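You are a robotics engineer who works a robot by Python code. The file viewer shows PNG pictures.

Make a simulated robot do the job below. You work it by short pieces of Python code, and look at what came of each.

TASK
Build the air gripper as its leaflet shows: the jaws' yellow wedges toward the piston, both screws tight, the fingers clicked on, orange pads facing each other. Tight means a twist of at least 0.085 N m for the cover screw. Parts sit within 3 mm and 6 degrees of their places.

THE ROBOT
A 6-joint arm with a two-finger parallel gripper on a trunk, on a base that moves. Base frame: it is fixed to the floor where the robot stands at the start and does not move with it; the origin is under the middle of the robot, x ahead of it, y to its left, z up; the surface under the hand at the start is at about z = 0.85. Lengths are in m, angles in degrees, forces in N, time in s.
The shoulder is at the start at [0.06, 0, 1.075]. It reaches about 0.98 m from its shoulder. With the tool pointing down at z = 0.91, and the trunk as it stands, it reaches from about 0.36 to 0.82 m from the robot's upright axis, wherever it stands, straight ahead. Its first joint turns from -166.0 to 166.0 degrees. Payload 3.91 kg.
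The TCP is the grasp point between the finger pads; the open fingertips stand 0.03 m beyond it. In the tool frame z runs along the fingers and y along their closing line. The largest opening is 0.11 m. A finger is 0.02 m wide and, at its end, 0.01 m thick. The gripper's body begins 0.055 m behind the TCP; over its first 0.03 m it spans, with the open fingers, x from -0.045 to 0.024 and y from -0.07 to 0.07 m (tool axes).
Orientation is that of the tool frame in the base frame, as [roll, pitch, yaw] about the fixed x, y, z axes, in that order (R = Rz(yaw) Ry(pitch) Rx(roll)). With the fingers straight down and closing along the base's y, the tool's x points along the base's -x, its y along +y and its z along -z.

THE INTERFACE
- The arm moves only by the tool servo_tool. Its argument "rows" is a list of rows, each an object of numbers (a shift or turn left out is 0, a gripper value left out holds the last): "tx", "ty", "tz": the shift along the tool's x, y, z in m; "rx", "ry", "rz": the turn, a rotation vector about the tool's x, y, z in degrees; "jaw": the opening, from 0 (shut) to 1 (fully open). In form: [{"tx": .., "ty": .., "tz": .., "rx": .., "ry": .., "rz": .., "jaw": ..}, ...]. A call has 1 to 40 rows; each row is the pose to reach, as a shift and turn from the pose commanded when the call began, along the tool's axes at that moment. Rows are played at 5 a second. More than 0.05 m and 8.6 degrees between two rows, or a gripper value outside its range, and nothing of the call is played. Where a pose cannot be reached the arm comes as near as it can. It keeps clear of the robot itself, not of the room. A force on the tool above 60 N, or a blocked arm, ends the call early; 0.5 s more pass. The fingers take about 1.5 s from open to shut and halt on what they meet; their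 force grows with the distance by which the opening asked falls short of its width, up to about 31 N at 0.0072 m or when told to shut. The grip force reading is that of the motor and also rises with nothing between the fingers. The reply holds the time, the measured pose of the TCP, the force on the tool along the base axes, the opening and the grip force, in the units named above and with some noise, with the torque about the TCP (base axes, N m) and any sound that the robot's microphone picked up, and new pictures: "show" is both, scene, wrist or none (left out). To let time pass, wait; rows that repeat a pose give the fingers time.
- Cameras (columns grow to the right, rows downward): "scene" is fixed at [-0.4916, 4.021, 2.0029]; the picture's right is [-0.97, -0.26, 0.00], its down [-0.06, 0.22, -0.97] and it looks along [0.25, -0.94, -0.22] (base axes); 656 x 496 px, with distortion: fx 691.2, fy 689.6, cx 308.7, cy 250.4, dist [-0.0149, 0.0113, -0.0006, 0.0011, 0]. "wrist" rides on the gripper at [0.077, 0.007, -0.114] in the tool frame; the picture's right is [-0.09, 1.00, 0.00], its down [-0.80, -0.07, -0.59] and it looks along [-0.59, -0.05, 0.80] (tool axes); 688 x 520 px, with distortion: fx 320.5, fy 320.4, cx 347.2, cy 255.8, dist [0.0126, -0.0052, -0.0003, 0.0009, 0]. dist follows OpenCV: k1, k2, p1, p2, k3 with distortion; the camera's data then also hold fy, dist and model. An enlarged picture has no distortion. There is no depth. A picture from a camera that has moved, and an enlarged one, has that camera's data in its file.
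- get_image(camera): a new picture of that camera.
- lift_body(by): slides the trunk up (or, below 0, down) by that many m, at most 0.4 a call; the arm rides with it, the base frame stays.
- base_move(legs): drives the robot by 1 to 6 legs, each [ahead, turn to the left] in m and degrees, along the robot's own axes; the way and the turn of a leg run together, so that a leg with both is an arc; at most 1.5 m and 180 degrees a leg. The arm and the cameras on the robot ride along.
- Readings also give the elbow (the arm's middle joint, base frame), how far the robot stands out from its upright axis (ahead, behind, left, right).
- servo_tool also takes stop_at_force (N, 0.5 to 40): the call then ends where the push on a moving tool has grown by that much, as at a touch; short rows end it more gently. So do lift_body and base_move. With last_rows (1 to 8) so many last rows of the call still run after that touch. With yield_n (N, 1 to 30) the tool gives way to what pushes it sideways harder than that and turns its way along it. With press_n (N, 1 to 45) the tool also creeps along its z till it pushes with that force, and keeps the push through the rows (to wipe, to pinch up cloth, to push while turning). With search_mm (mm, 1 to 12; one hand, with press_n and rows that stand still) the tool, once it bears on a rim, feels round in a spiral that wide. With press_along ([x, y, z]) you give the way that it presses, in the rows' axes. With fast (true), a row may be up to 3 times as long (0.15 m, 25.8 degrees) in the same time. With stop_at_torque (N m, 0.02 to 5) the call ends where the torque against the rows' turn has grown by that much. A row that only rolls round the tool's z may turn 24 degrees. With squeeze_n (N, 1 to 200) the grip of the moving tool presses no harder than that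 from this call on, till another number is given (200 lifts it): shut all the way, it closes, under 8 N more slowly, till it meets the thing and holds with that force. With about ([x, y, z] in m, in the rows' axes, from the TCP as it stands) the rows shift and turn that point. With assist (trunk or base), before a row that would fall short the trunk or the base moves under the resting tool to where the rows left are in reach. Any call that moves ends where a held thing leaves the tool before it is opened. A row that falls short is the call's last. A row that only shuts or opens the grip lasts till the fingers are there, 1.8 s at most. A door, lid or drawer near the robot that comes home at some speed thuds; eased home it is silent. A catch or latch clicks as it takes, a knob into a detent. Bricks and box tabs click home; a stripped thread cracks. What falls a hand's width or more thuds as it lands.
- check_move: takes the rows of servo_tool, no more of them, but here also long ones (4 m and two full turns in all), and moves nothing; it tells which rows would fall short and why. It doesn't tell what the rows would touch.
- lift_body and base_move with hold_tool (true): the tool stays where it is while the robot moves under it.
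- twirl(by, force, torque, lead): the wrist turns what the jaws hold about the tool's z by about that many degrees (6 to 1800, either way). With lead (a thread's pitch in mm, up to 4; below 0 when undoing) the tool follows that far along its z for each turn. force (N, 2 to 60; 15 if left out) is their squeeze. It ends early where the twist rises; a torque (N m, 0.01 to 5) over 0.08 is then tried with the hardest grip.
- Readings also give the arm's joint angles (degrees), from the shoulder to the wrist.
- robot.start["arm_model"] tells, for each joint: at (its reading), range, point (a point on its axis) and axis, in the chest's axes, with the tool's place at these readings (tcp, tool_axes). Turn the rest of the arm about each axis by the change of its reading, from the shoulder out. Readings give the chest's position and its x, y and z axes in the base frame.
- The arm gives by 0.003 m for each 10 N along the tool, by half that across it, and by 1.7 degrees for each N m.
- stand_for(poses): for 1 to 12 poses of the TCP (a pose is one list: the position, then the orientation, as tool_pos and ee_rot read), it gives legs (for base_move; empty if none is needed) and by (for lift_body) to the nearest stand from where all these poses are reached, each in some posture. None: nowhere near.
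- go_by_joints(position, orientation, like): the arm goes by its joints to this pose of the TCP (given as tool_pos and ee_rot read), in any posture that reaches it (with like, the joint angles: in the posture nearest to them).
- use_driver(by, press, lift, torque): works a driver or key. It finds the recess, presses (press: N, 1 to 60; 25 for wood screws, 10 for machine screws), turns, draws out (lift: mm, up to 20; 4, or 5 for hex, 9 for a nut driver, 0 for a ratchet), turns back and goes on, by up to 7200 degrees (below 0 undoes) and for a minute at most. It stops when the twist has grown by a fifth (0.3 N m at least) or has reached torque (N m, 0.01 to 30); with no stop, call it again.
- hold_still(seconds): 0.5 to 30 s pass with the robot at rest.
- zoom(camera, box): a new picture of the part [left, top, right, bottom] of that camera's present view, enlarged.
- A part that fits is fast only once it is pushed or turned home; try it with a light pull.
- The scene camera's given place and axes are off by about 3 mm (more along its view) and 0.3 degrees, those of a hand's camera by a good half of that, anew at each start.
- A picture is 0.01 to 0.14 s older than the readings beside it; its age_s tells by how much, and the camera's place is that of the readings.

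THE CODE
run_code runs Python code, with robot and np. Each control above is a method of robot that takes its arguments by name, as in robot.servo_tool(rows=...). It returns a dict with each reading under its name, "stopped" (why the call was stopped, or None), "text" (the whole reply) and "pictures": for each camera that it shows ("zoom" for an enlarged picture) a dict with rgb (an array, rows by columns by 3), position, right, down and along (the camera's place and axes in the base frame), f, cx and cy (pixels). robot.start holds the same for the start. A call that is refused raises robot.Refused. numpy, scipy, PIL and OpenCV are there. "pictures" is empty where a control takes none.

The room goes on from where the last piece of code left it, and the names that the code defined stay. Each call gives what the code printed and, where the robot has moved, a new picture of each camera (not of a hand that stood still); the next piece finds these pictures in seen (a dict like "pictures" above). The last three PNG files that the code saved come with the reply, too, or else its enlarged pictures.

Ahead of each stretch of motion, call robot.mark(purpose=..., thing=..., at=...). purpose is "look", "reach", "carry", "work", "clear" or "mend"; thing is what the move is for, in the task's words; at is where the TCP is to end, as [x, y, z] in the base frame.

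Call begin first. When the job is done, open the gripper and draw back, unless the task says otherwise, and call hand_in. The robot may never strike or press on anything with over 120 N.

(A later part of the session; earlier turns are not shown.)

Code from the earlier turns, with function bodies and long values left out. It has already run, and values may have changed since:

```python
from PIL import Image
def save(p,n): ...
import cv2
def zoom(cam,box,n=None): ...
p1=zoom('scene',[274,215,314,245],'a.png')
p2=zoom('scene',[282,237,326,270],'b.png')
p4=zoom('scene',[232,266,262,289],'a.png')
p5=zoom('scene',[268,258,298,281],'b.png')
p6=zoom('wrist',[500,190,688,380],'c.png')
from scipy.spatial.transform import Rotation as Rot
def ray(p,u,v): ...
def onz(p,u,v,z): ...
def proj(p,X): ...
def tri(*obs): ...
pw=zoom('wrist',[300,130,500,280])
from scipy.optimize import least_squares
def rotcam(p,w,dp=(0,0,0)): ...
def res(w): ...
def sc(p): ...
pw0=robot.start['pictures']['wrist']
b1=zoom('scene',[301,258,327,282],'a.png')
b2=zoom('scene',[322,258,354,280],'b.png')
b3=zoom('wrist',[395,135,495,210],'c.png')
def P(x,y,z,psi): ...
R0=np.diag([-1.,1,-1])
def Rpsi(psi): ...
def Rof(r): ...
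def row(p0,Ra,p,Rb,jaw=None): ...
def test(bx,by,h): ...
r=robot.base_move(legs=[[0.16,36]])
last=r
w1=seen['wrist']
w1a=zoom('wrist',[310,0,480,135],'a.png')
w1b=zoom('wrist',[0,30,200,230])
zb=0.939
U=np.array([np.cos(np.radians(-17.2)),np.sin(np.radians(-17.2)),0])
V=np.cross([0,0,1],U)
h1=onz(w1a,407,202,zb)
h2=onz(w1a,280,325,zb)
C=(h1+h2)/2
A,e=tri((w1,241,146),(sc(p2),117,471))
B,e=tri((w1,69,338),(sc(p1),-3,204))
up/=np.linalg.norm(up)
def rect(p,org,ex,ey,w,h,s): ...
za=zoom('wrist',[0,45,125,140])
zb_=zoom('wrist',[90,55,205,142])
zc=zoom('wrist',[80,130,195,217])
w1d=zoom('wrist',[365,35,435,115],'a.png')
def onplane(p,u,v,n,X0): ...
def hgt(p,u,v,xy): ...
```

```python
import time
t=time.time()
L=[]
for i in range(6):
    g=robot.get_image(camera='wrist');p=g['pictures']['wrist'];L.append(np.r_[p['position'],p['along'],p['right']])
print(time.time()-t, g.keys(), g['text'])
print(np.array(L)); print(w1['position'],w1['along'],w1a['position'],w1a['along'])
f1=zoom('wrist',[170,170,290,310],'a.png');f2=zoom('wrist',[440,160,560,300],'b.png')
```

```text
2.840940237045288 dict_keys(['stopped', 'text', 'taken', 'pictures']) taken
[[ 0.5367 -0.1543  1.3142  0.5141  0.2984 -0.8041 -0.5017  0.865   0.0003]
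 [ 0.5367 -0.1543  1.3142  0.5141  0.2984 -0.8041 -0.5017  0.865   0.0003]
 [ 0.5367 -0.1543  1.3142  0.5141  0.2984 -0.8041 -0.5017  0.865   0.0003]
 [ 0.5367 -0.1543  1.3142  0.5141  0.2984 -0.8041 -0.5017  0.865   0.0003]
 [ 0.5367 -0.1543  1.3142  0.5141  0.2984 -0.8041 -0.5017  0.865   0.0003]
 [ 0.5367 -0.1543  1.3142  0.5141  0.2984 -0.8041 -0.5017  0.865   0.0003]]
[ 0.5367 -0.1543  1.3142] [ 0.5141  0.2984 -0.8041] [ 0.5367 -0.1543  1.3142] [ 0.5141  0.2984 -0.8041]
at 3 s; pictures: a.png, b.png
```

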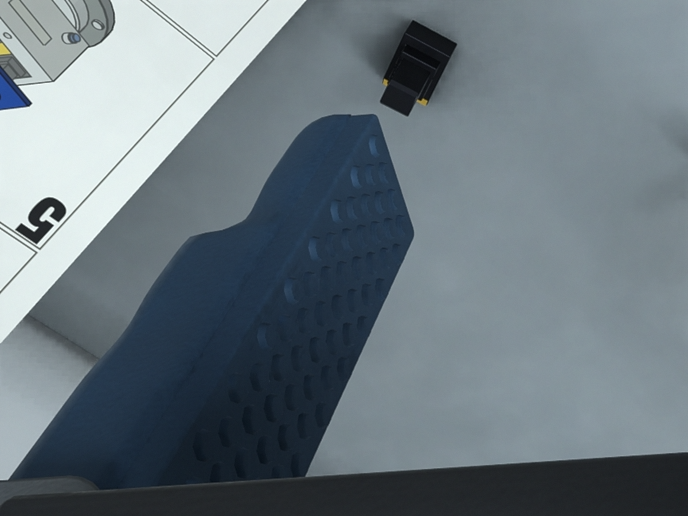

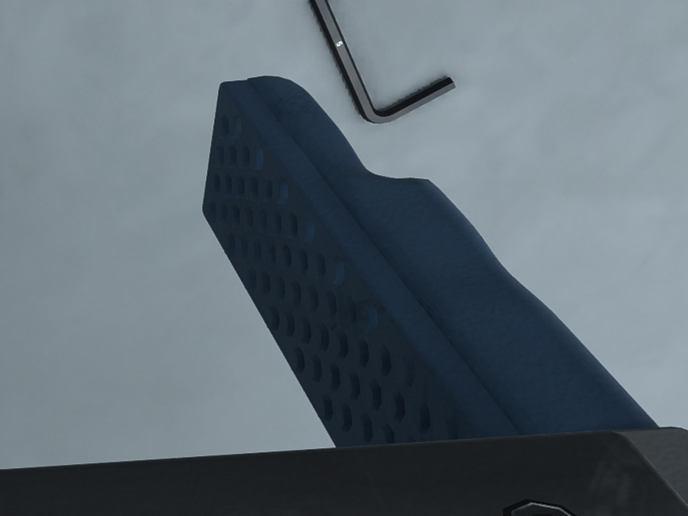

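```python
def intool(p,r):
    R=Rof(r);q=dict(p);q['position']=R.T@(np.array(p['position'])-np.array(r['tool_pos']))
    for k in('right','down','along'): q[k]=R.T@np.array(p[k])
    return q
for p,rr in((pw0,robot.start),(w1,last)):
    q=intool(p,rr);print(q['position'],q['right'],q['down'],q['along'])
print(proj(intool(f1,last),[[0.01,-0.055,0.03],[-0.01,-0.055,0.03],[0.01,-0.065,0.03],[0.01,-0.055,-0.03],[-0.01,-0.055,-0.02]]))
print(proj(intool(f2,last),[[0.01,0.055,0.03],[-0.01,0.055,0.03],[0.01,0.065,0.03],[0.01,0.055,-0.03],[-0.01,0.055,-0.02]]))
for f,uvs in((f1,[(376,114),(415,234)]),(f2,[(221,82),(202,208)])):
    for uv in uvs: print(onz(intool(f,last),*uv,0.03)*1000)
```

```text
[ 0.0773  0.0083 -0.1146] [-0.0877  0.9961  0.0015] [-0.8005 -0.0696 -0.5952] [-0.5928 -0.0533  0.8036]
[ 0.0766  0.0054 -0.1151] [-0.0887  0.996  -0.0001] [-0.8021 -0.0715 -0.593 ] [-0.5907 -0.0525  0.8051]
[[373.125  106.1075]
 [413.1328 231.3444]
 [300.8202 112.0836]
 [198.2336 393.499 ]
 [301.7987 473.0062]]
[[208.7568  74.1798]
 [191.0012 208.9152]
 [287.2645  67.691 ]
 [404.4374 346.4242]
 [322.479  443.1127]]
[  8.8032 -54.9636  30.    ]
[-10.4889 -54.8662  30.    ]
[ 8.7595 56.7201 30.    ]
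[-9.9987 56.5094 30.    ]
at 3 s; pictures: none, as the robot has not moved
```

```python
from scipy.spatial.transform import Slerp
TN=np.array([0.077,0.007,-0.1143])
def camR(p):
    M=np.stack([p['right'],p['down'],p['along']],1);u,s,vt=np.linalg.svd(M);return u@vt
RN=R0.T@camR(pw0)
def tcp_of(p):
    R=camR(p)@RN.T;return np.array(p['position'])-R@TN,R
def psi_of(R): return np.degrees(np.arctan2(-R[0,1],R[1,1]))
LOG=[]
def now():
    p=robot.get_image(camera='wrist')['pictures']['wrist'];return tcp_of(p)
JAW=[1.0]
def rep(r):
    global last
    last=r;p,R=now();LOG.append((r,p,R))
    print('t',r['time_s'],'tcp',p,'read',r['tool_pos'],'psi %.2f'%psi_of(R),'tilt',np.degrees(R[:2,2]).round(2),'F',r['wrist_force'],'T',r['wrist_torque'],'open',r['opening'],'grip',r['finger_force'],'stopped',r['stopped'])
    std=('time_s','tool_pos','ee_rot','wrist_force','wrist_torque','opening','finger_force','elbow','trunk travel','robot x','stands out','chest','joint angles')
    for l in r['text'].split('\n'):
        if not l.startswith(std): print('  |',l)
    return r
def path_rows(pts,Rb=None,op=None,v=0.2,w=38,blend=0.04,rot_span=(0,1),jaw_span=(0,0.8),nmin=2):
    p0,Ra=now()
    if Rb is None: Rb=Rpsi(psi_of(Ra))
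    elif np.isscalar(Rb): Rb=Rpsi(Rb)
    W=[p0]+[np.array(q,float) for q in pts]
    D=[W[0]]
    for i in range(1,len(W)-1):
        a,b,c=W[i-1],W[i],W[i+1]
        la=min(blend,np.linalg.norm(b-a)/2);lc=min(blend,np.linalg.norm(c-b)/2)
        s=b+(a-b)/np.linalg.norm(a-b)*la;e=b+(c-b)/np.linalg.norm(c-b)*lc
        for t in np.linspace(0,1,12): D.append((1-t)**2*s+2*t*(1-t)*b+t*t*e)
    D.append(W[-1]);D=np.array(D)
    S=np.r_[0,np.cumsum(np.linalg.norm(np.diff(D,axis=0),axis=1))];Ltot=S[-1]
    rv=Rot.from_matrix(Ra.T@Rb).as_rotvec();ang=np.degrees(np.linalg.norm(rv))
    n=int(min(40,max(nmin,np.ceil(5*1.3*Ltot/v),np.ceil(5*1.3*ang/w/(rot_span[1]-rot_span[0])))))
    tt=np.linspace(0,1,400);vel=np.clip(np.minimum(tt,1-tt)/0.22,0,1);ss=np.cumsum(vel);ss/=ss[-1]
    rows=[]
    for k in range(1,n+1):
        s=np.interp(k/n,tt,ss);p=np.array([np.interp(s*Ltot,S,D[:,j]) for j in range(3)])
        a=np.clip((s-rot_span[0])/(rot_span[1]-rot_span[0]),0,1)
        j=None
        if op is not None:
            b=np.clip((k/n-jaw_span[0])/(jaw_span[1]-jaw_span[0]),0,1);j=JAW[0]+(op/0.11-JAW[0])*b
        rows.append(row(p0,Ra,p,Ra@Rot.from_rotvec(rv*a).as_matrix(),j))
    return rows
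def go(pts,Rb=None,op=None,kw={},**k):
    rows=path_rows(pts,Rb,op,**k)
    c=robot.check_move(rows=rows)['text']
    if 'every row is in reach' not in c: print('NOT MOVED',c);return None
    r=robot.servo_tool(rows=rows,**kw)
    if op is not None: JAW[0]=op/0.11
    return rep(r)
print(now())
robot.mark(purpose='reach',thing='spring',at=[0.407,-0.209,0.893])
go([[0.407,-0.209,0.945]],-17.2,op=0.04) if False else go([[0.407,-0.209,1.03],[0.407,-0.209,0.94]],-17.2,op=0.04,blend=0.08,rot_span=(0,0.85))
```

```text
(array([ 0.6036, -0.1157,  1.1998]), array([[-0.8177, -0.5756, -0.0008],
       [-0.5756,  0.8177, -0.0004],
       [ 0.0008,  0.0001, -1.    ]]))
t 5.3 tcp [ 0.4062 -0.2083  0.9399] read [0.4056, -0.2088, 0.9394] psi -17.22 tilt [-0.11  0.08] F [0.4, 0.3, -0.3] T [-0.01, 0.0, 0.03] open 0.0399 grip 0.0 stopped None
  | joints allow a turn about the tool's z of: [210.0, -130.0]
at 5 s; pictures: scene, wrist
```

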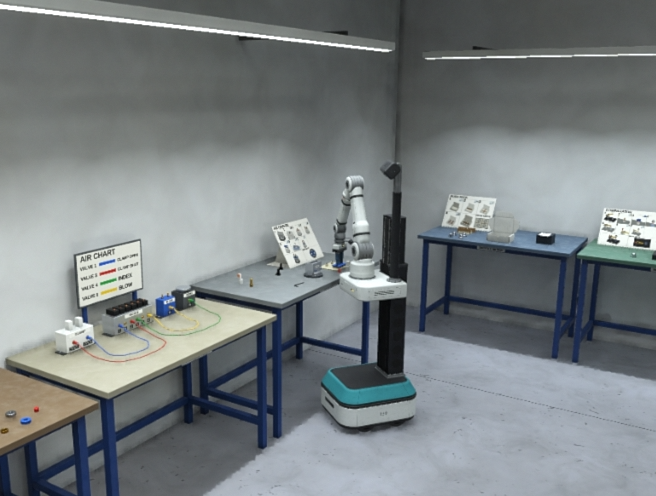

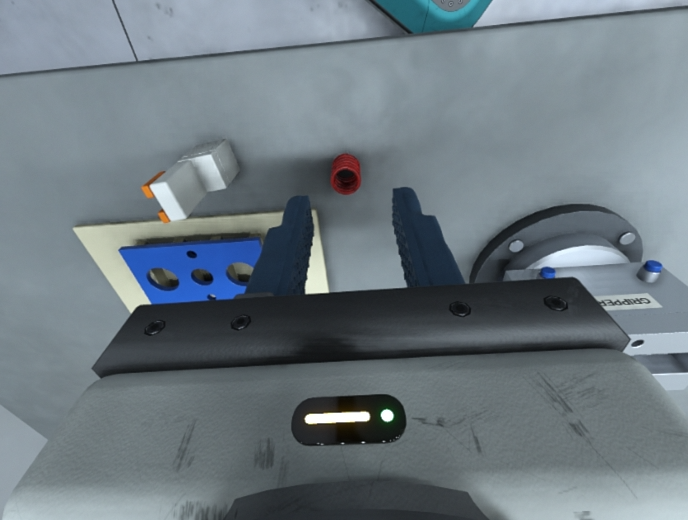

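```python
w2=seen['wrist']
w2a=zoom('wrist',[280,140,420,246],'a.png')
w2b=zoom('wrist',[60,130,300,311],'b.png')
w2c=zoom('wrist',[468,195,688,375],'c.png')
```

```text
at 5 s; pictures: a.png, b.png, c.png
```

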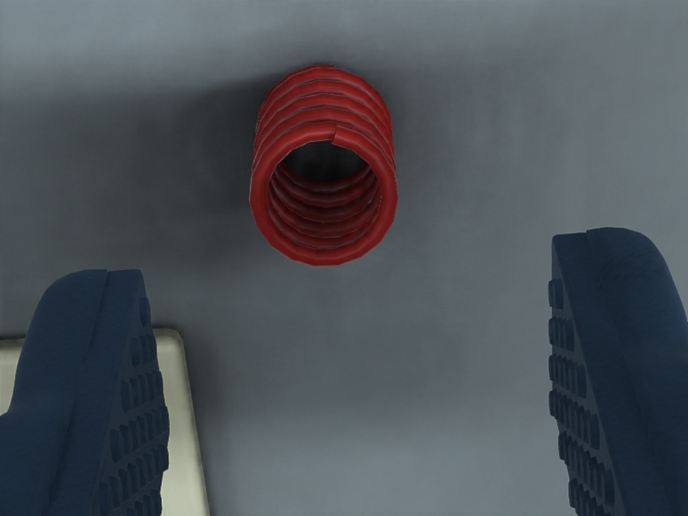

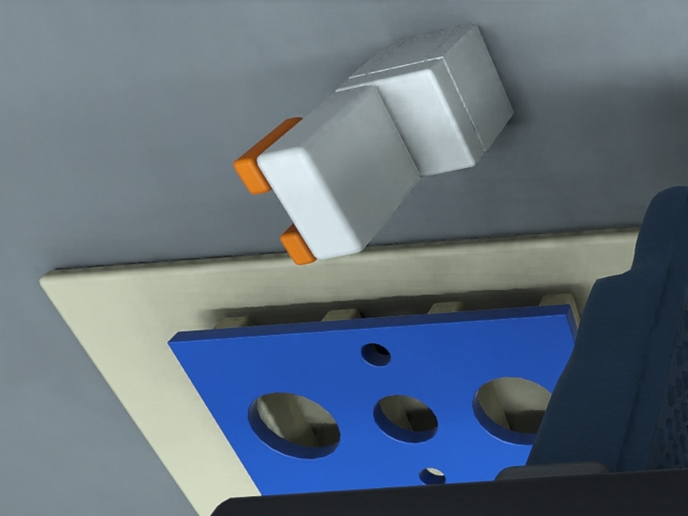

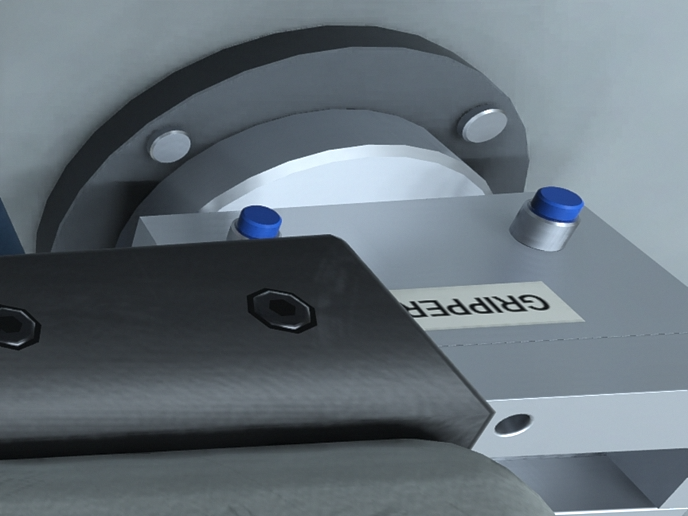

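```python
HE=np.zeros(6)
def cal(p,he=None):
    he=HE if he is None else he
    t,R=tcp_of(p);q=dict(p);q['position']=t+R@(TN+he[:3])
    M=R@Rot.from_rotvec(he[3:]).as_matrix()@RN
    q['right'],q['down'],q['along']=M[:,0],M[:,1],M[:,2];return q
def calt(p,he=None):
    he=HE if he is None else he
    q=dict(p);q['position']=TN+he[:3];M=Rot.from_rotvec(he[3:]).as_matrix()@RN
    q['right'],q['down'],q['along']=M[:,0],M[:,1],M[:,2];return q
OBS={'cov_h1':[(pw,305.5,219.3),(w2b,376,354.5)],'cov_c':[(pw,292,261.3),(w2b,406,419)],'cov_b':[(pw,227,248.3),(w2b,294,425.5)],
'cov_k':[(pw,197.5,179.5),(w2b,167.5,342)],'bolt':[(p6,304,129),(w2c,485,126)],'hF':[(w1d,418,116),(w2c,514,424.5)],
'key5':[(p6,548,177),(f2,340,43)],'FL':[(w1d,637.5,345),(p6,384,223)]}
TIPS=[(f1,376,114,1,-1,0.1099),(f1,415,234,-1,-1,0.1099),(f2,221,82,1,1,0.1099),(f2,202,208,-1,1,0.1099),(w2a,141,268,1,-1,0.0399),(w2a,553,235,1,1,0.0399)]
def bundle(extra=None):
    names=list(OBS)
    X0=np.array([tri(*[(cal(p),u,v) for p,u,v in OBS[n]])[0] for n in names])
    def res(x):
        he=np.r_[x[:3]*1e-3,np.radians(x[3:6])];e,hw=x[6:8]*1e-3;X=X0+x[8:].reshape(-1,3)*1e-3
        r=list(x[:3]/2.0)+list(x[3:6]/0.2)+[(x[6]-0.8)/0.5,(x[7]-9.7)/0.3]
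        for p,u,v,sx,sy,op in TIPS:
            r+=list((proj(calt(p,he),[sx*hw,sy*(op/2+e),0.03])-[u,v])/p['f']*0.16/0.0003)
        for n,Xi in zip(names,X):
            for p,u,v in OBS[n]:
                q=cal(p,he);d=(Xi-q['position'])@q['along']
                r+=list((proj(q,Xi)-[u,v])/p['f']*d/(0.0002+d*0.0004))
        return np.array(r)
    s=least_squares(res,np.r_[HE[:3]*1e3,np.degrees(HE[3:]),0.8,9.7,np.zeros(X0.size)])
    sd=np.sqrt(np.diag(np.linalg.inv(s.jac.T@s.jac)))
    print('he',s.x[:8].round(2),'sd',sd[:8].round(2));print('res',s.fun.round(1))
    return np.r_[s.x[:3]*1e-3,np.radians(s.x[3:6])],dict(zip(names,X0+s.x[8:].reshape(-1,3)*1e-3))
HE,PT=bundle()
for k,v in PT.items(): print(k,v)
print('spring',tri((cal(w2a),324,193),(cal(b3),532,309)))
for z in (0.872,0.874): print(onz(cal(w2a),324,193,z),np.linalg.norm(onz(cal(w2a),250,198,z)-onz(cal(w2a),398,188,z)))
print(onz(cal(w2a),324,134,0.851))
```

```text
he [-0.12 -2.71 -0.62 -0.08  0.26  0.04  0.71  9.54] sd [0.37 0.21 0.76 0.07 0.06 0.06 0.24 0.14]
res [-0.1 -1.4 -0.3 -0.4  1.3  0.2 -0.2 -0.5  0.  -0.1 -0.5 -0.4 -0.2 -0.3
  0.4  0.7  0.2  0.1 -0.3 -0.2 -0.  -0.   0.   0.   0.   0.  -0.  -0.
 -0.  -0.5  0.1  0.3  0.  -0.1  0.   0.  -0.2 -0.1  0.1  0.   0.7  0.2
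 -0.4  0.2 -0.5  0.1  0.6  0.1 -0.8 -0.1  0.8 -0.3]
cov_h1 [ 0.4157 -0.3336  0.8709]
cov_c [ 0.4358 -0.3398  0.8707]
cov_b [ 0.4266 -0.3685  0.8707]
cov_k [ 0.3935 -0.3793  0.8701]
bolt [ 0.5234 -0.0466  0.8655]
hF [ 0.529  -0.0877  0.9395]
key5 [0.582 0.129 0.857]
FL [ 0.5367 -0.039   0.941 ]
spring (array([ 0.4053, -0.2114,  0.8704]), [0.44, 0.44])
[ 0.4051 -0.2112  0.872 ] 0.018337060666125407
[ 0.4044 -0.2109  0.874 ] 0.018136679166958908
[ 0.4055 -0.2114  0.851 ]
at 5 s; pictures: none, as the robot has not moved
```

```python
def grip(sq=200,n=1):
    r=robot.servo_tool(rows=[{'jaw':0.0}]*n,squeeze_n=sq);JAW[0]=0.0;return rep(r)
robot.mark(purpose='reach',thing='spring',at=[0.4052,-0.2113,0.8955])
go([[0.4052,-0.2113,0.915],[0.4052,-0.2113,0.8955]],-17.2,op=0.03,v=0.08)
grip(10)
s1=zoom('wrist',[280,150,420,256],'a.png')
s2=zoom('scene',[322,250,358,278],'b.png')
```

```text
t 6.4 tcp [ 0.4052 -0.2119  0.896 ] read [0.4063, -0.2111, 0.8951] psi -17.19 tilt [-0.15  0.1 ] F [-0.7, 0.7, -0.2] T [-0.01, -0.03, 0.02] open 0.0309 grip 0.1 stopped None
  | joints allow a turn about the tool's z of: [210.0, -130.0]
t 7.9 tcp [ 0.4051 -0.2118  0.8956] read [0.4063, -0.211, 0.8949] psi -17.19 tilt [-0.16  0.12] F [-1.2, -0.7, -0.5] T [0.0, 0.03, -0.03] open 0.018 grip 8.6 stopped None
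  | mean force: [-0.07, 0.25, 0.06]
  | joints allow a turn about the tool's z of: [210.0, -130.0]
at 8 s; pictures: scene, wrist, a.png, b.png
```

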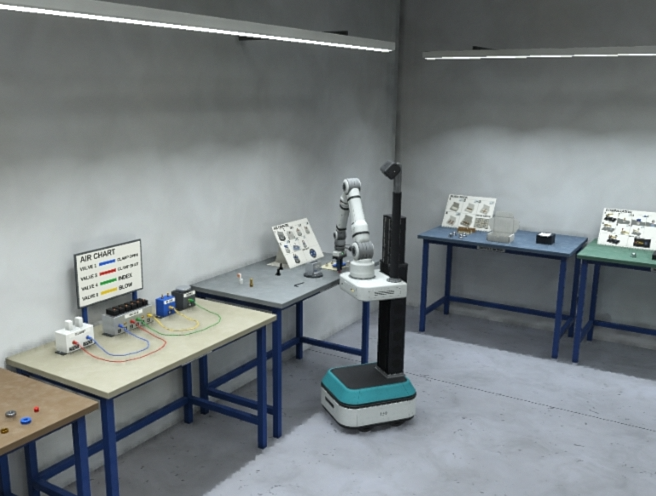

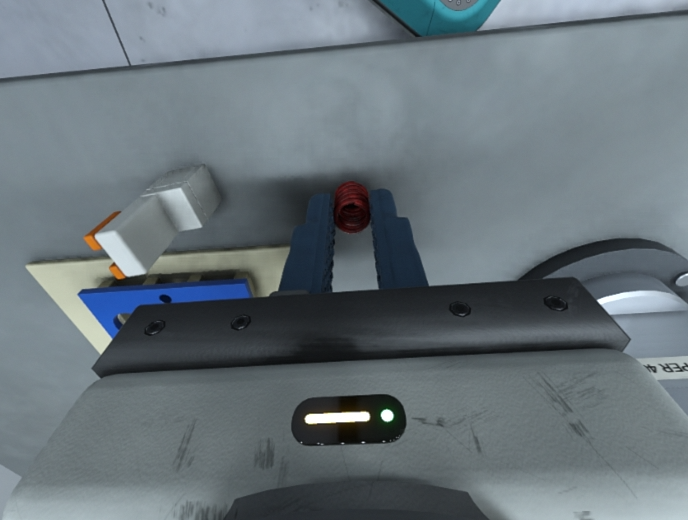

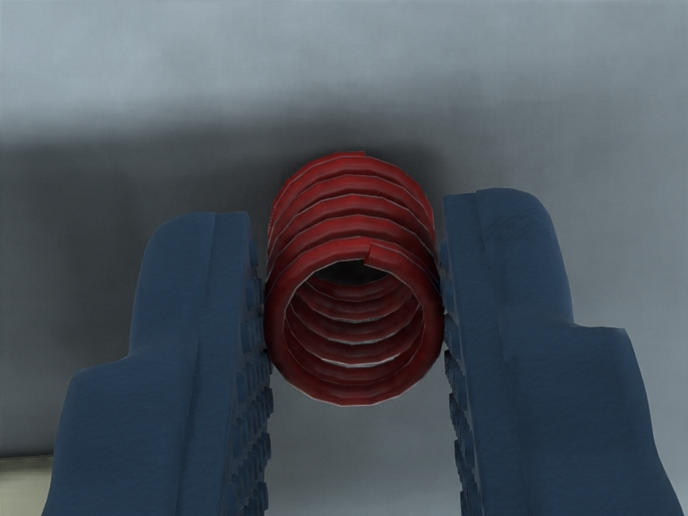

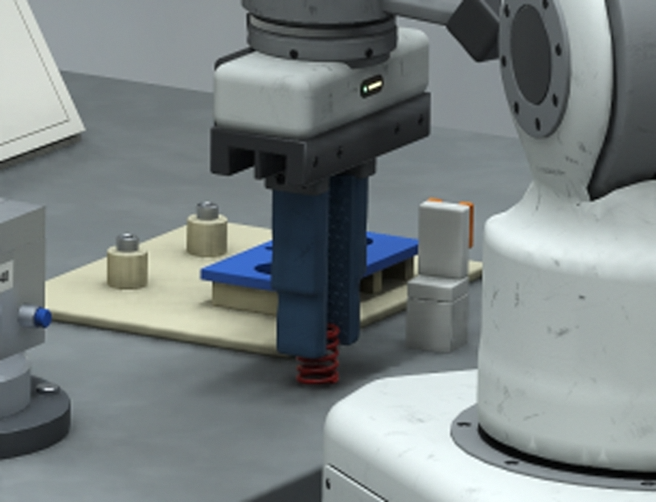

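```python
zb=0.9395
hF=onz(cal(w1d),418,116,zb);hB=onz(cal(w1d),204.5,323.5,zb);C=(hF+hB)/2;print(hF,hB,C,np.degrees(np.arctan2(*(hB-hF)[1::-1])))
print('spring in tool',onz(calt(s1),354,323,0.023)*1000)
robot.mark(purpose='carry',thing='spring',at=[C[0],C[1],0.958])
go([[0.4052,-0.2113,1.02],[C[0],C[1],1.03],[C[0],C[1],0.997]],-17.4,blend=0.05)
w3=robot.get_image(camera='wrist')['pictures']['wrist']
w3a=zoom('wrist',[240,120,460,286],'a.png')
s2=zoom('scene',[298,244,332,270],'b.png')
```

```text
[ 0.5291 -0.088   0.9395] [ 0.5691 -0.1006  0.9395] [ 0.5491 -0.0943  0.9395] -17.534755824763316
spring in tool [-0.266  -0.0111 23.    ]
t 10.5 tcp [ 0.5487 -0.0925  0.9977] read [0.5483, -0.0931, 0.997] psi -17.25 tilt [ 0.19 -0.21] F [0.3, 0.1, -0.3] T [-0.03, 0.02, 0.02] open 0.018 grip 8.7 stopped None
  | joints allow a turn about the tool's z of: [180.0, -160.0]
at 10 s; pictures: scene, wrist, a.png, b.png
```

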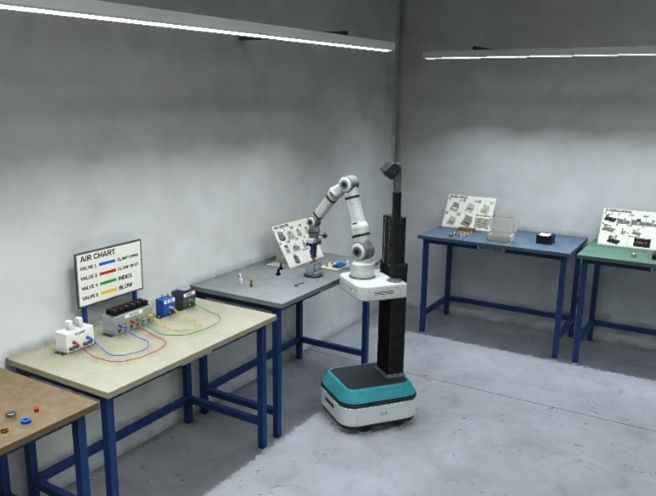

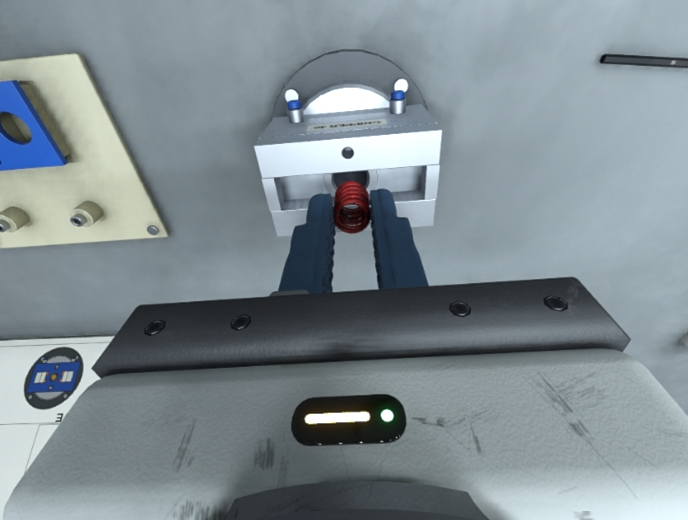

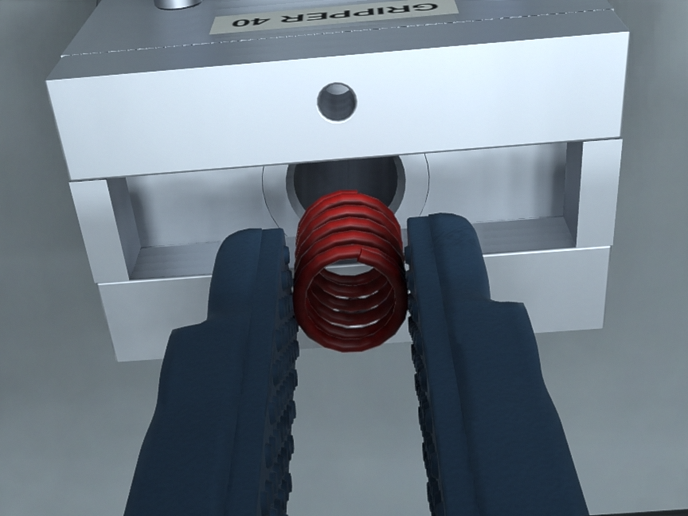

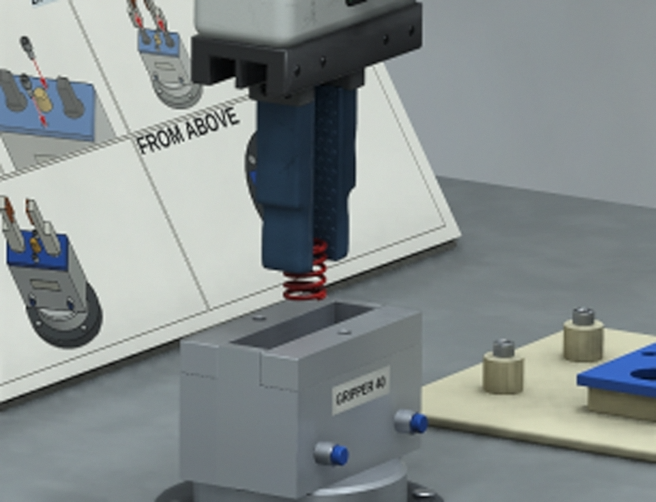

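```python
OBS['hF'].append((w3a,337,102));OBS['FL'].append((w3a,629,32))
OBS['BL']=[(w1a,366.5,486),(w3a,603,328)]
OBS['BR']=[(w1a,135,188),(w3a,116,361.5)]
OBS['sFR']=[(w1a,269,83),(w3a,105,178.5)]
OBS['sFL']=[(w1d,519.5,396),(w3a,583,140.5)]
OBS['sBL']=[(w1d,415,489),(w3a,576,247.5)]
OBS['sBR']=[(w1d,79,35),(w3a,129.5,280)]
TIPS+=[(s1,248,211,1,-1,0.018),(s1,443,195,1,1,0.018)]
HE,PT=bundle()
for k,v in PT.items(): print(k,v)
for z in (0.939,0.940):
    Q=[onz(cal(w3a),*uv,z) for uv in [(629,32),(603,328),(116,361.5),(46,80)]]
    print(np.mean(Q,0),[round(np.linalg.norm(Q[i]-Q[i-1])*1000,2) for i in range(4)],np.degrees(np.arctan2(*(Q[0]+Q[1]-Q[2]-Q[3])[:2])))
w3b=zoom('wrist',[0,320,115,430]);Image.fromarray(w3b['rgb']).rotate(180).save('a.png')
w3c=zoom('wrist',[0,110,180,246],'b.png')
```

```text
he [-0.25 -2.71  0.53  0.    0.1  -0.04  0.51  9.47] sd [0.27 0.19 0.44 0.06 0.04 0.04 0.14 0.12]
res [-0.1 -1.4  0.3  0.   0.5 -0.2 -0.6 -0.8 -0.3 -0.5 -0.8 -1.   0.8 -0.2
  1.2  0.8  0.6 -0.2 -0.2 -0.2  1.1 -0.3 -0.4 -0.  -0.  -1.   0.2  0.7
 -0.1 -0.9  0.2  0.6 -0.1 -1.4  0.3  1.   0.  -1.   0.2  0.7 -0.7 -0.3
  0.4  0.1 -0.1  1.1 -0.9  1.7  0.1 -2.3 -0.3  0.1  0.3  0.1 -0.6  0.5
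  1.  -0.4 -0.6 -0.2  0.3  0.4 -0.4 -0.1  0.1  0.4 -0.4 -0.2  0.1  0.7
 -0.6 -0.3  0.3  0.5 -0.5 -0.1  0.3  0.4 -0.4 -0.1  0.   0.2 -0.2 -0.1]
cov_h1 [ 0.4167 -0.3339  0.8703]
cov_c [ 0.4368 -0.3402  0.8702]
cov_b [ 0.4275 -0.3688  0.8703]
cov_k [ 0.3944 -0.3796  0.8696]
bolt [ 0.5263 -0.045   0.8621]
hF [ 0.5305 -0.0875  0.9382]
key5 [0.5833 0.1296 0.8557]
FL [ 0.538  -0.0385  0.9398]
BL [ 0.5927 -0.0556  0.9398]
BR [ 0.5629 -0.1497  0.9399]
sFR [ 0.5276 -0.132   0.9396]
sFL [ 0.5533 -0.05    0.9399]
sBL [ 0.5732 -0.0563  0.94  ]
sBR [ 0.5475 -0.1379  0.9399]
[ 0.5509 -0.0941  0.939 ] [np.float64(98.79), np.float64(57.61), np.float64(99.23), np.float64(57.74)] 17.564240986865805
[ 0.5505 -0.0939  0.94  ] [np.float64(98.22), np.float64(57.28), np.float64(98.65), np.float64(57.4)] 17.56424098686581
at 10 s; pictures: a.png, b.png
```

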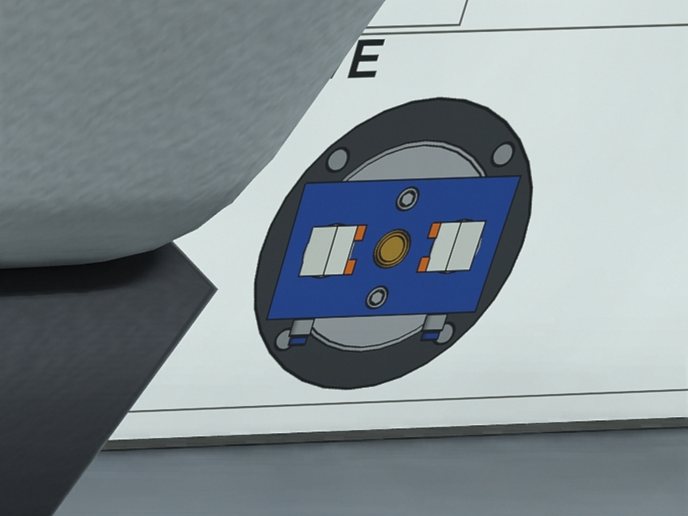

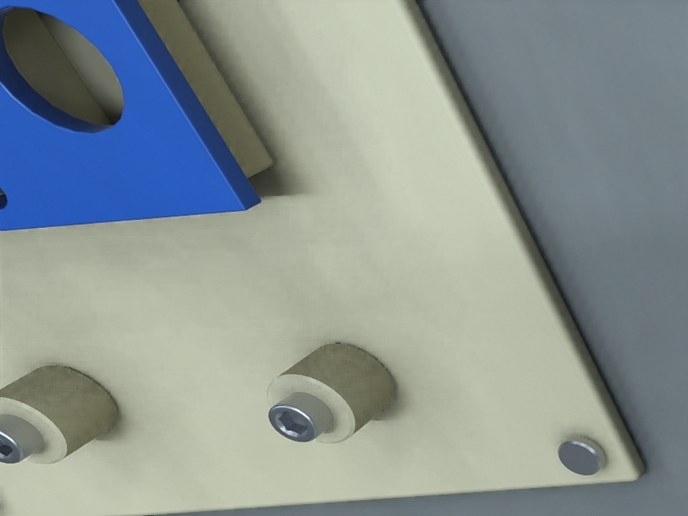

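```python
del OBS['bolt']
HE,PT=bundle()
C=np.mean([PT[k] for k in('sFR','sFL','sBL','sBR')],0);print(C)
PSI=-17.5
U=np.array([np.cos(np.radians(PSI)),np.sin(np.radians(PSI)),0]);V=np.cross([0,0,1],U);Z=np.array([0,0,1.])
def B(u,v,z): 
    q=C+U*u*1e-3+V*v*1e-3;return np.array([q[0],q[1],z])
def uv(X): return np.array([(X-C)@U*1000,(X-C)@V*1000,X[2]]).round(4)
def tip(l=0.03,x=0,y=0):
    p,R=now();return p+R@np.array([x,y,l])
go([B(0,0,0.988),B(0,0,0.974)],PSI,v=0.04,kw=dict(stop_at_force=4))
print(uv(tip()),uv(tip(0.046)))
s1=zoom('wrist',[240,150,460,316],'a.png')
s2=zoom('scene',[298,244,332,270],'b.png')
```

```text
he [-0.18 -2.86  0.43 -0.05  0.09 -0.05  0.54  9.48] sd [0.27 0.23 0.45 0.08 0.04 0.04 0.14 0.12]
res [-0.1 -1.4  0.2 -0.2  0.5 -0.2 -0.5 -0.7 -0.3 -0.5 -0.8 -0.9  0.7 -0.2
  1.1  0.7  0.6 -0.1 -0.2 -0.2  1.1 -0.2 -0.4 -0.  -0.  -1.   0.2  0.7
 -0.1 -1.   0.3  0.7 -0.1 -1.5  0.4  1.   0.  -1.   0.2  0.8 -0.4  1.1
 -0.7  1.6  0.  -2.4 -0.5  0.1  0.5  0.1 -0.5  0.4  0.8 -0.3 -0.4 -0.2
  0.2  0.3 -0.3 -0.1  0.1  0.5 -0.4 -0.2  0.1  0.8 -0.7 -0.3  0.3  0.4
 -0.4 -0.1  0.2  0.3 -0.3 -0.1  0.   0.2 -0.2 -0.1]
[ 0.5502 -0.0939  0.9402]
t 11.8 tcp [ 0.5501 -0.0945  0.9733] read [0.5508, -0.0952, 0.9733] psi -17.73 tilt [ 0.29 -0.18] F [0.6, 0.0, -0.8] T [0.02, -0.02, -0.04] open 0.018 grip 8.7 stopped None
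  | joints allow a turn about the tool's z of: [180.0, -160.0]
[ 0.1904 -0.5712  0.9433] [ 0.2824 -0.5935  0.9273]
at 12 s; pictures: scene, wrist, a.png, b.png
```

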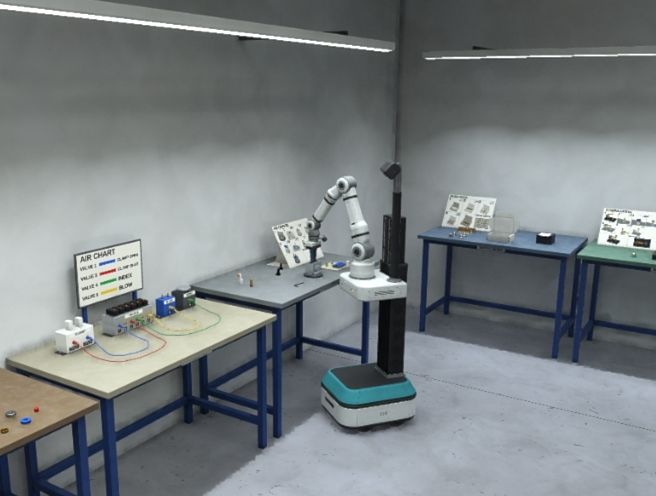

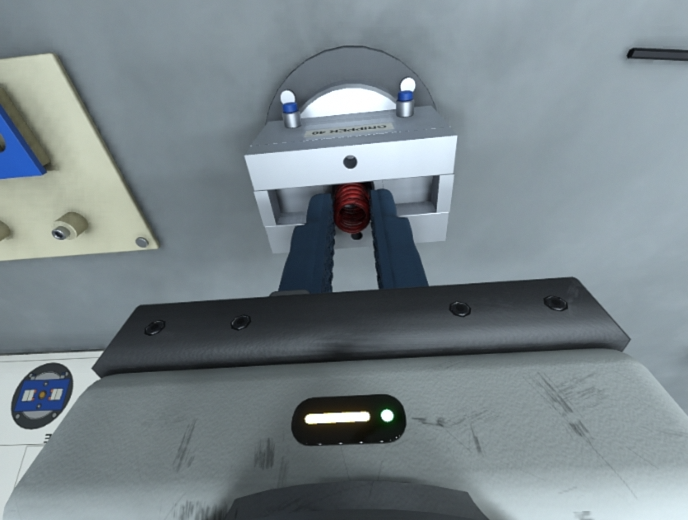

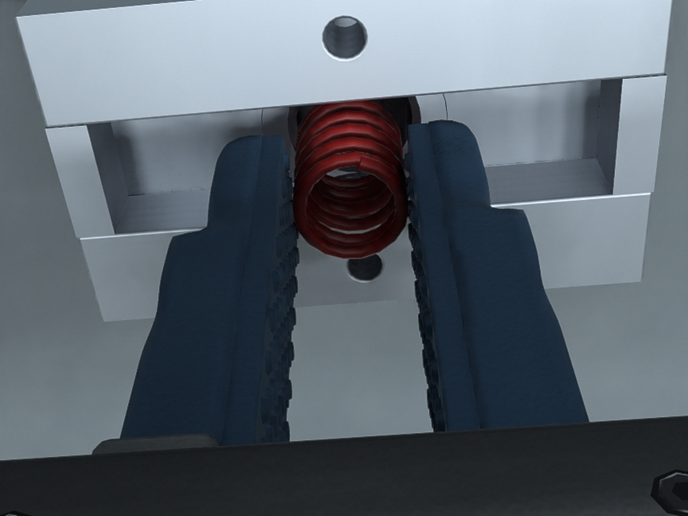

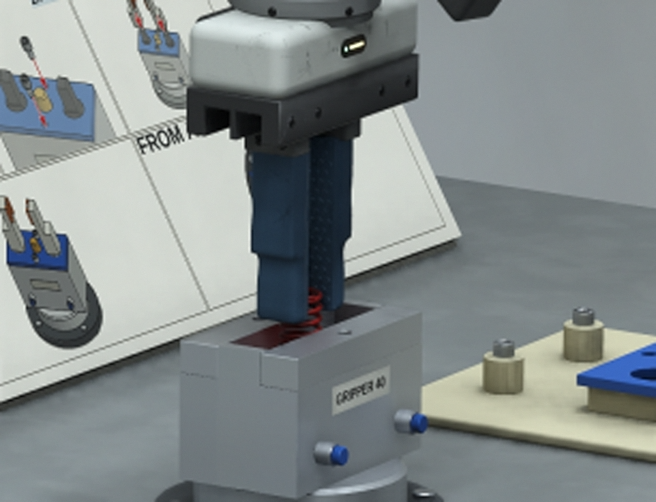

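```python
w4a=s1
for n,q in dict(hF=(344.5,37),sFR=(88,123),sFL=(623,79),sBL=(613,194),sBR=(115,234),BL=(641,281),BR=(104,321)).items(): print(n,uv(onz(cal(w4a),*q,0.940)))
def down(d,step=0.001,f=4,dx=0,dy=0,**kw):
    n=int(np.ceil(abs(d)/step));p0,Ra=now()
    rows=[row(p0,Ra,p0+np.array([dx*min(1,k/2),dy*min(1,k/2),-d*k/n]),Ra) for k in range(1,n+1)]
    return rep(robot.servo_tool(rows=rows,stop_at_force=f,**kw))
down(0.015,0.0015,3.5)
print(uv(tip()),uv(tip(0.046)))
s1=zoom('wrist',[240,150,460,316],'a.png')
```

```text
hF [-22.8159   0.4561   0.94  ]
sFR [-12.5548 -41.3885   0.94  ]
sFL [-12.2697  42.797    0.94  ]
sBL [ 7.9866 42.7702  0.94  ]
sBR [  8.0916 -41.6942   0.94  ]
BL [26.1237 49.0278  0.94  ]
BR [ 26.1276 -47.8174   0.94  ]
t 13.2 tcp [ 0.5518 -0.0936  0.9708] read [0.5513, -0.0935, 0.9693] psi -17.72 tilt [ 0.42 -0.1 ] F [-0.1, 0.0, 0.4] T [0.02, -0.01, -0.01] open 0.018 grip 8.2 stopped stopped in row 4: the force on the tool changed by as much as was asked; the commanded pose now lies on the row's line, as far along as the tool got
  | joints allow a turn about the tool's z of: [180.0, -160.0]
  | stopped in row 4: the force on the tool changed by as much as was asked; the commanded pose now lies on the row's line, as far along as the tool got
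[1.6511 0.8355 0.9408] [1.7698 0.8445 0.9248]
at 13 s; pictures: scene, wrist, a.png
```

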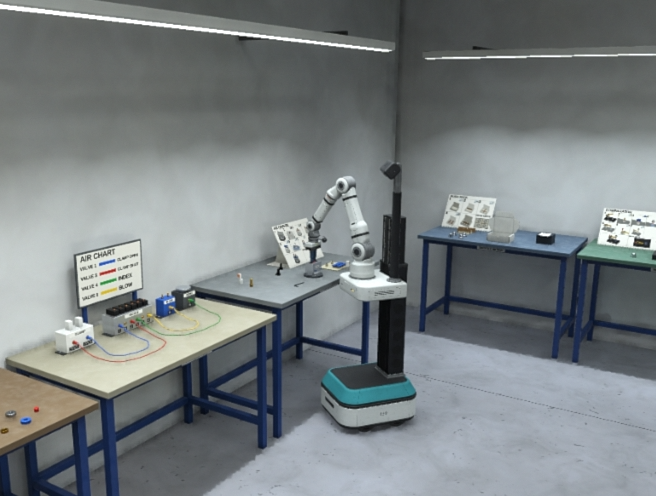

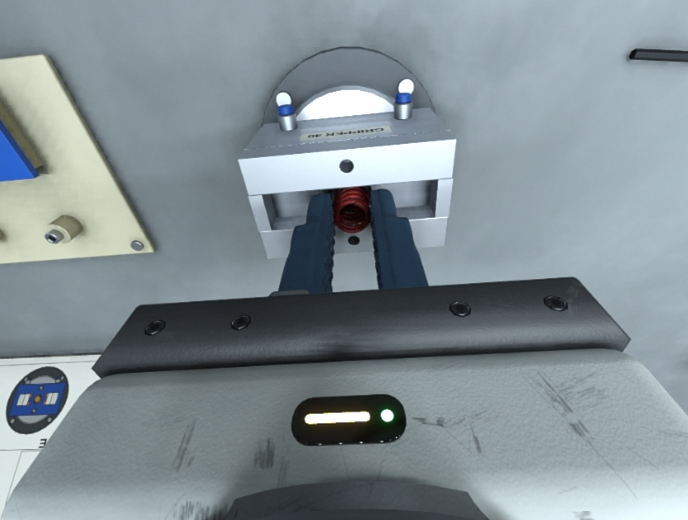

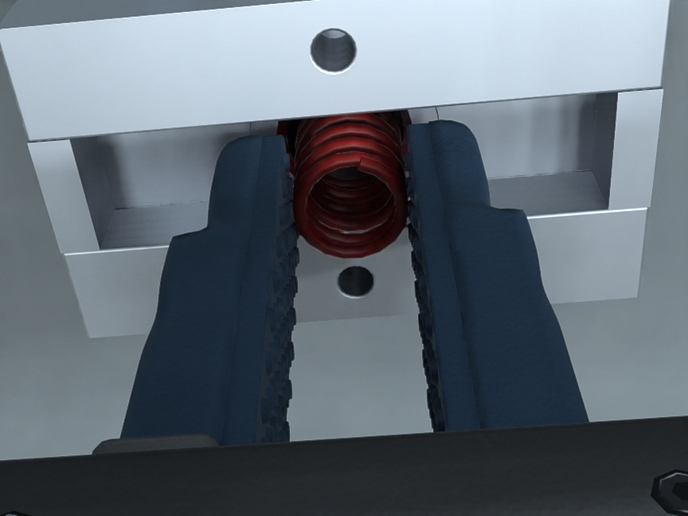

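```python
w5a=s1
print(w4a['age_s'],w5a['age_s'],w3a['age_s'])
MB=dict(hF=(-21,0),hB=(21,0),sFR=(-10.4,-43),sFL=(-10.4,43),sBL=(10.4,43),sBR=(10.4,-43),BL=(28.7,49.3),BR=(28.7,-49.3),FL=(-28.7,49.3),FR=(-28.7,-49.3))
def fitbody(p,obs,M=MB,z0=0.940,verbose=True):
    q=cal(p)
    def res(x):
        Rz=Rot.from_euler('z',x[3],degrees=True).as_matrix()
        return np.concatenate([proj(q,B(x[0],x[1],z0+x[2]*1e-3)+Rz@(U*M[n][0]+V*M[n][1])*1e-3)-np.array(o) for n,o in obs.items()])
    s=least_squares(res,np.zeros(4))
    if verbose: print('body off (u,v,z,yaw)',s.x.round(2),'rms',np.sqrt(np.mean(s.fun**2)).round(2))
    return s.x
fitbody(w3a,dict(sFR=(105,178.5),sFL=(583,140.5),sBL=(576,247.5),sBR=(129.5,280),BL=(603,328),BR=(116,361.5),FL=(629,32),FR=(46,80)))
fitbody(w4a,dict(sFR=(88,123),sFL=(623,79),sBL=(613,194),sBR=(115,234),BL=(641,281),BR=(104,321),FR=(17,17)))
fitbody(w5a,dict(sFR=(70,138),sFL=(617,92),sBL=(608,209),sBR=(99,250),BL=(637,297),BR=(89,338)))
fitbody(w1a,dict(sFR=(269,83),sFL=(468,367),sBL=(405,424),sBR=(204,153),BL=(366.5,486),BR=(135,188),FL=(537,337)))
for r,p,R in LOG: print((np.array(r['tool_pos'])-p)*1000,r['joint angles'],r['chest position'])
print(now())
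s1=zoom('wrist',[240,150,460,316],'a.png');print(s1['age_s'])
```

```text
0.119 0.122 0.127
body off (u,v,z,yaw) [ 0.35  0.14 -0.37 -0.06] rms 0.46
body off (u,v,z,yaw) [-0.72  0.54 -2.76 -0.03] rms 0.52
body off (u,v,z,yaw) [ 0.77  0.06 -0.43  0.  ] rms 0.59
body off (u,v,z,yaw) [ 0.03 -0.2   0.46  0.07] rms 0.63
[-0.5532 -0.4926 -0.5162] [89.7, 14.4, 0.0, 137.3, -0.2, 28.4, -37.2] [0.1572, 0.0369, 1.0749]
[ 1.1114  0.8391 -0.8585] [90.0, 21.6, 0.0, 137.9, -0.2, 20.7, -37.5] [0.1571, 0.037, 1.0749]
[ 1.2172  0.8032 -0.7458] [90.0, 21.6, 0.0, 137.9, -0.2, 20.7, -37.5] [0.1572, 0.037, 1.0749]
[-0.4437 -0.5569 -0.6509] [60.9, 10.8, 0.0, 129.2, -0.1, 39.7, -8.4] [0.1574, 0.037, 1.0749]
[ 0.7086 -0.7413  0.0453] [61.1, 13.8, 0.0, 129.9, 0.0, 35.9, -8.2] [0.1573, 0.0371, 1.0749]
[-0.5422  0.0971 -1.4701] [60.8, 14.2, 0.0, 130.1, 0.0, 35.3, -7.9] [0.1572, 0.0371, 1.0749]
(array([ 0.5518, -0.0936,  0.9708]), array([[-0.9525,  0.3044,  0.0072],
       [ 0.3044,  0.9526, -0.0017],
       [-0.0074,  0.0006, -1.    ]]))
0.122
at 13 s; pictures: a.png
```

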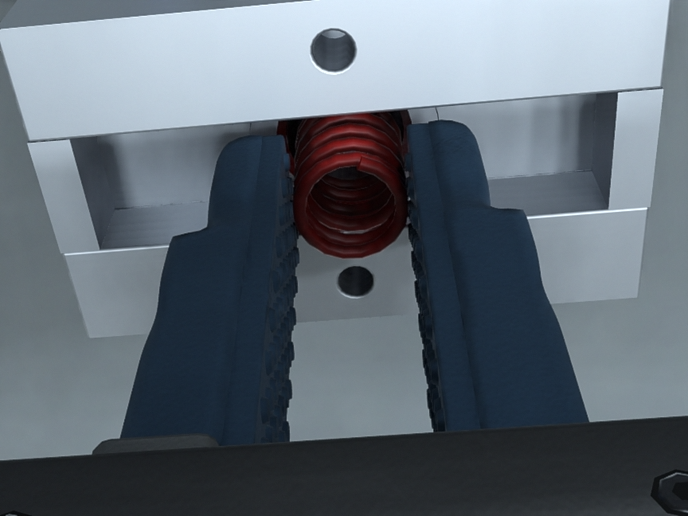

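```python
p0,Ra=now();dl=-U*0.0009-V*0.0007
rows=[row(p0,Ra,p0+dl+Z*0.0005,Ra)]+[row(p0,Ra,p0+dl-Z*d,Ra) for d in (0,0.001,0.002,0.0035,0.005,0.007,0.009,0.011,0.012,0.0122)]
rep(robot.servo_tool(rows=rows,stop_at_force=4))
print(uv(tip()),uv(tip(0.046)))
s1=zoom('wrist',[240,150,460,316],'a.png')
```

```text
t 14.6 tcp [ 0.5506 -0.0938  0.9704] read [0.5488, -0.0957, 0.9702] psi -17.70 tilt [ 0.25 -0.2 ] F [-0.2, -0.6, 0.0] T [-0.01, 0.0, 0.02] open 0.018 grip 8.8 stopped stopped in row 4: the force on the tool changed by as much as was asked; the commanded pose now lies on the row's line, as far along as the tool got
  | joints allow a turn about the tool's z of: [180.0, -160.0]
  | stopped in row 4: the force on the tool changed by as much as was asked; the commanded pose now lies on the row's line, as far along as the tool got
[0.4705 0.2019 0.9404] [0.5531 0.1681 0.9244]
at 15 s; pictures: scene, wrist, a.png
```

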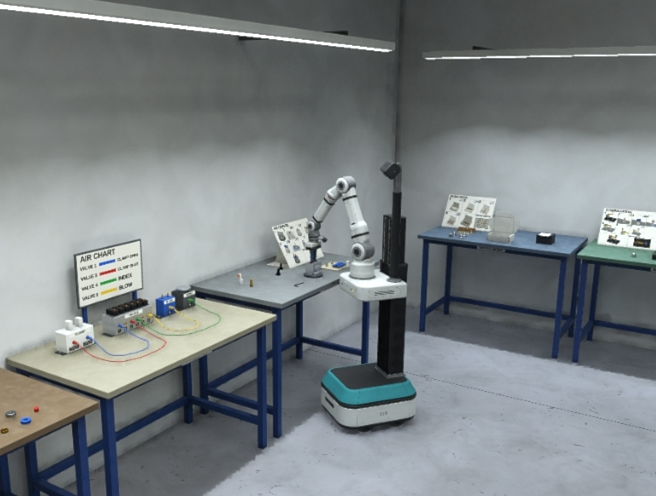

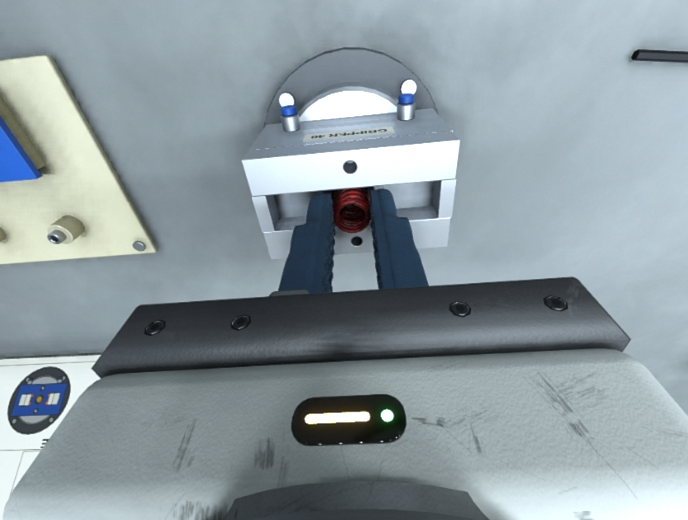

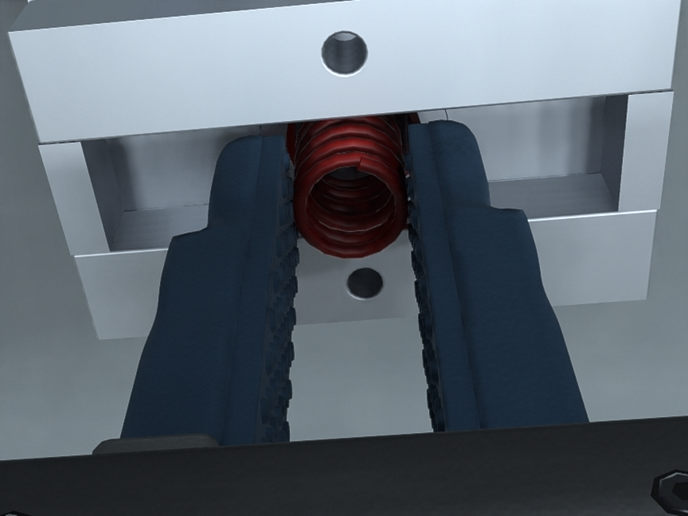

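```python
w6a=s1
x=fitbody(w6a,dict(sFR=(81,141),sFL=(628,94.5),sBL=(618,212),sBR=(110,252),BL=(646,299),BR=(98,340),FR=(9,32)))
for q in [(283,136),(409,124.5)]: print(uv(onz(cal(w6a),*q,0.9404)),onz(calt(w6a),*q,0.03)*1000)
print(uv(onz(cal(w6a),350.5,204,0.9474)))
s2=zoom('scene',[304,254,322,268],'b.png')
s3=zoom('wrist',[305,165,400,250],'a.png')
```

```text
body off (u,v,z,yaw) [ 0.18  1.07 -0.78  0.04] rms 0.42
[-8.7508 -9.6677  0.9404] [ 9.1807 -9.9034 30.    ]
[-8.9226 10.1175  0.9404] [ 9.4026  9.8844 30.    ]
[0.3718 0.1358 0.9474]
at 15 s; pictures: b.png, a.png
```

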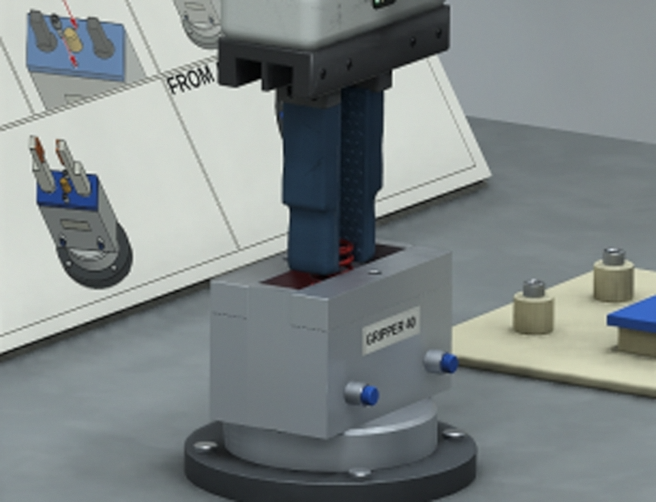

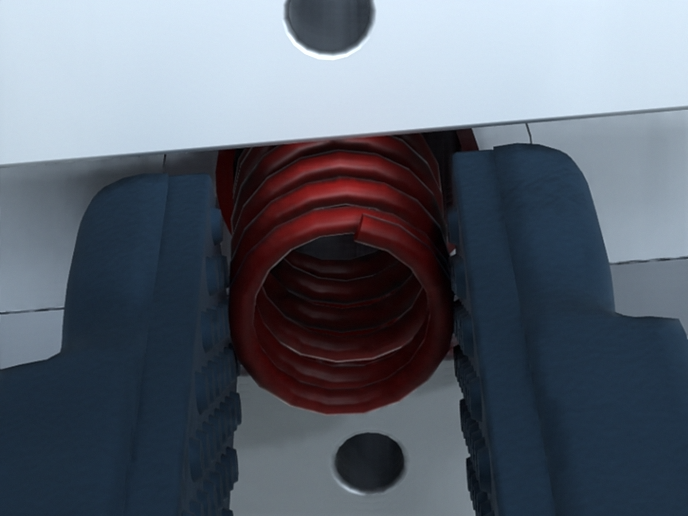

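```python
def release(op):
    r=robot.servo_tool(rows=[{'jaw':op/0.11}]);JAW[0]=op/0.11;return rep(r)
robot.mark(purpose='clear',thing='spring',at=list(B(0,0,0.971)))
release(0.03)
s3=zoom('wrist',[285,150,420,252],'a.png')
```

```text
t 15.1 tcp [ 0.5506 -0.0939  0.9704] read [0.5488, -0.0959, 0.9702] psi -17.71 tilt [ 0.25 -0.19] F [0.7, -1.2, 0.7] T [0.01, -0.02, -0.02] open 0.0301 grip 0.0 stopped None
  | mean force: [-0.25, -0.32, 0.38]
  | joints allow a turn about the tool's z of: [180.0, -160.0]
at 15 s; pictures: scene, wrist, a.png
```

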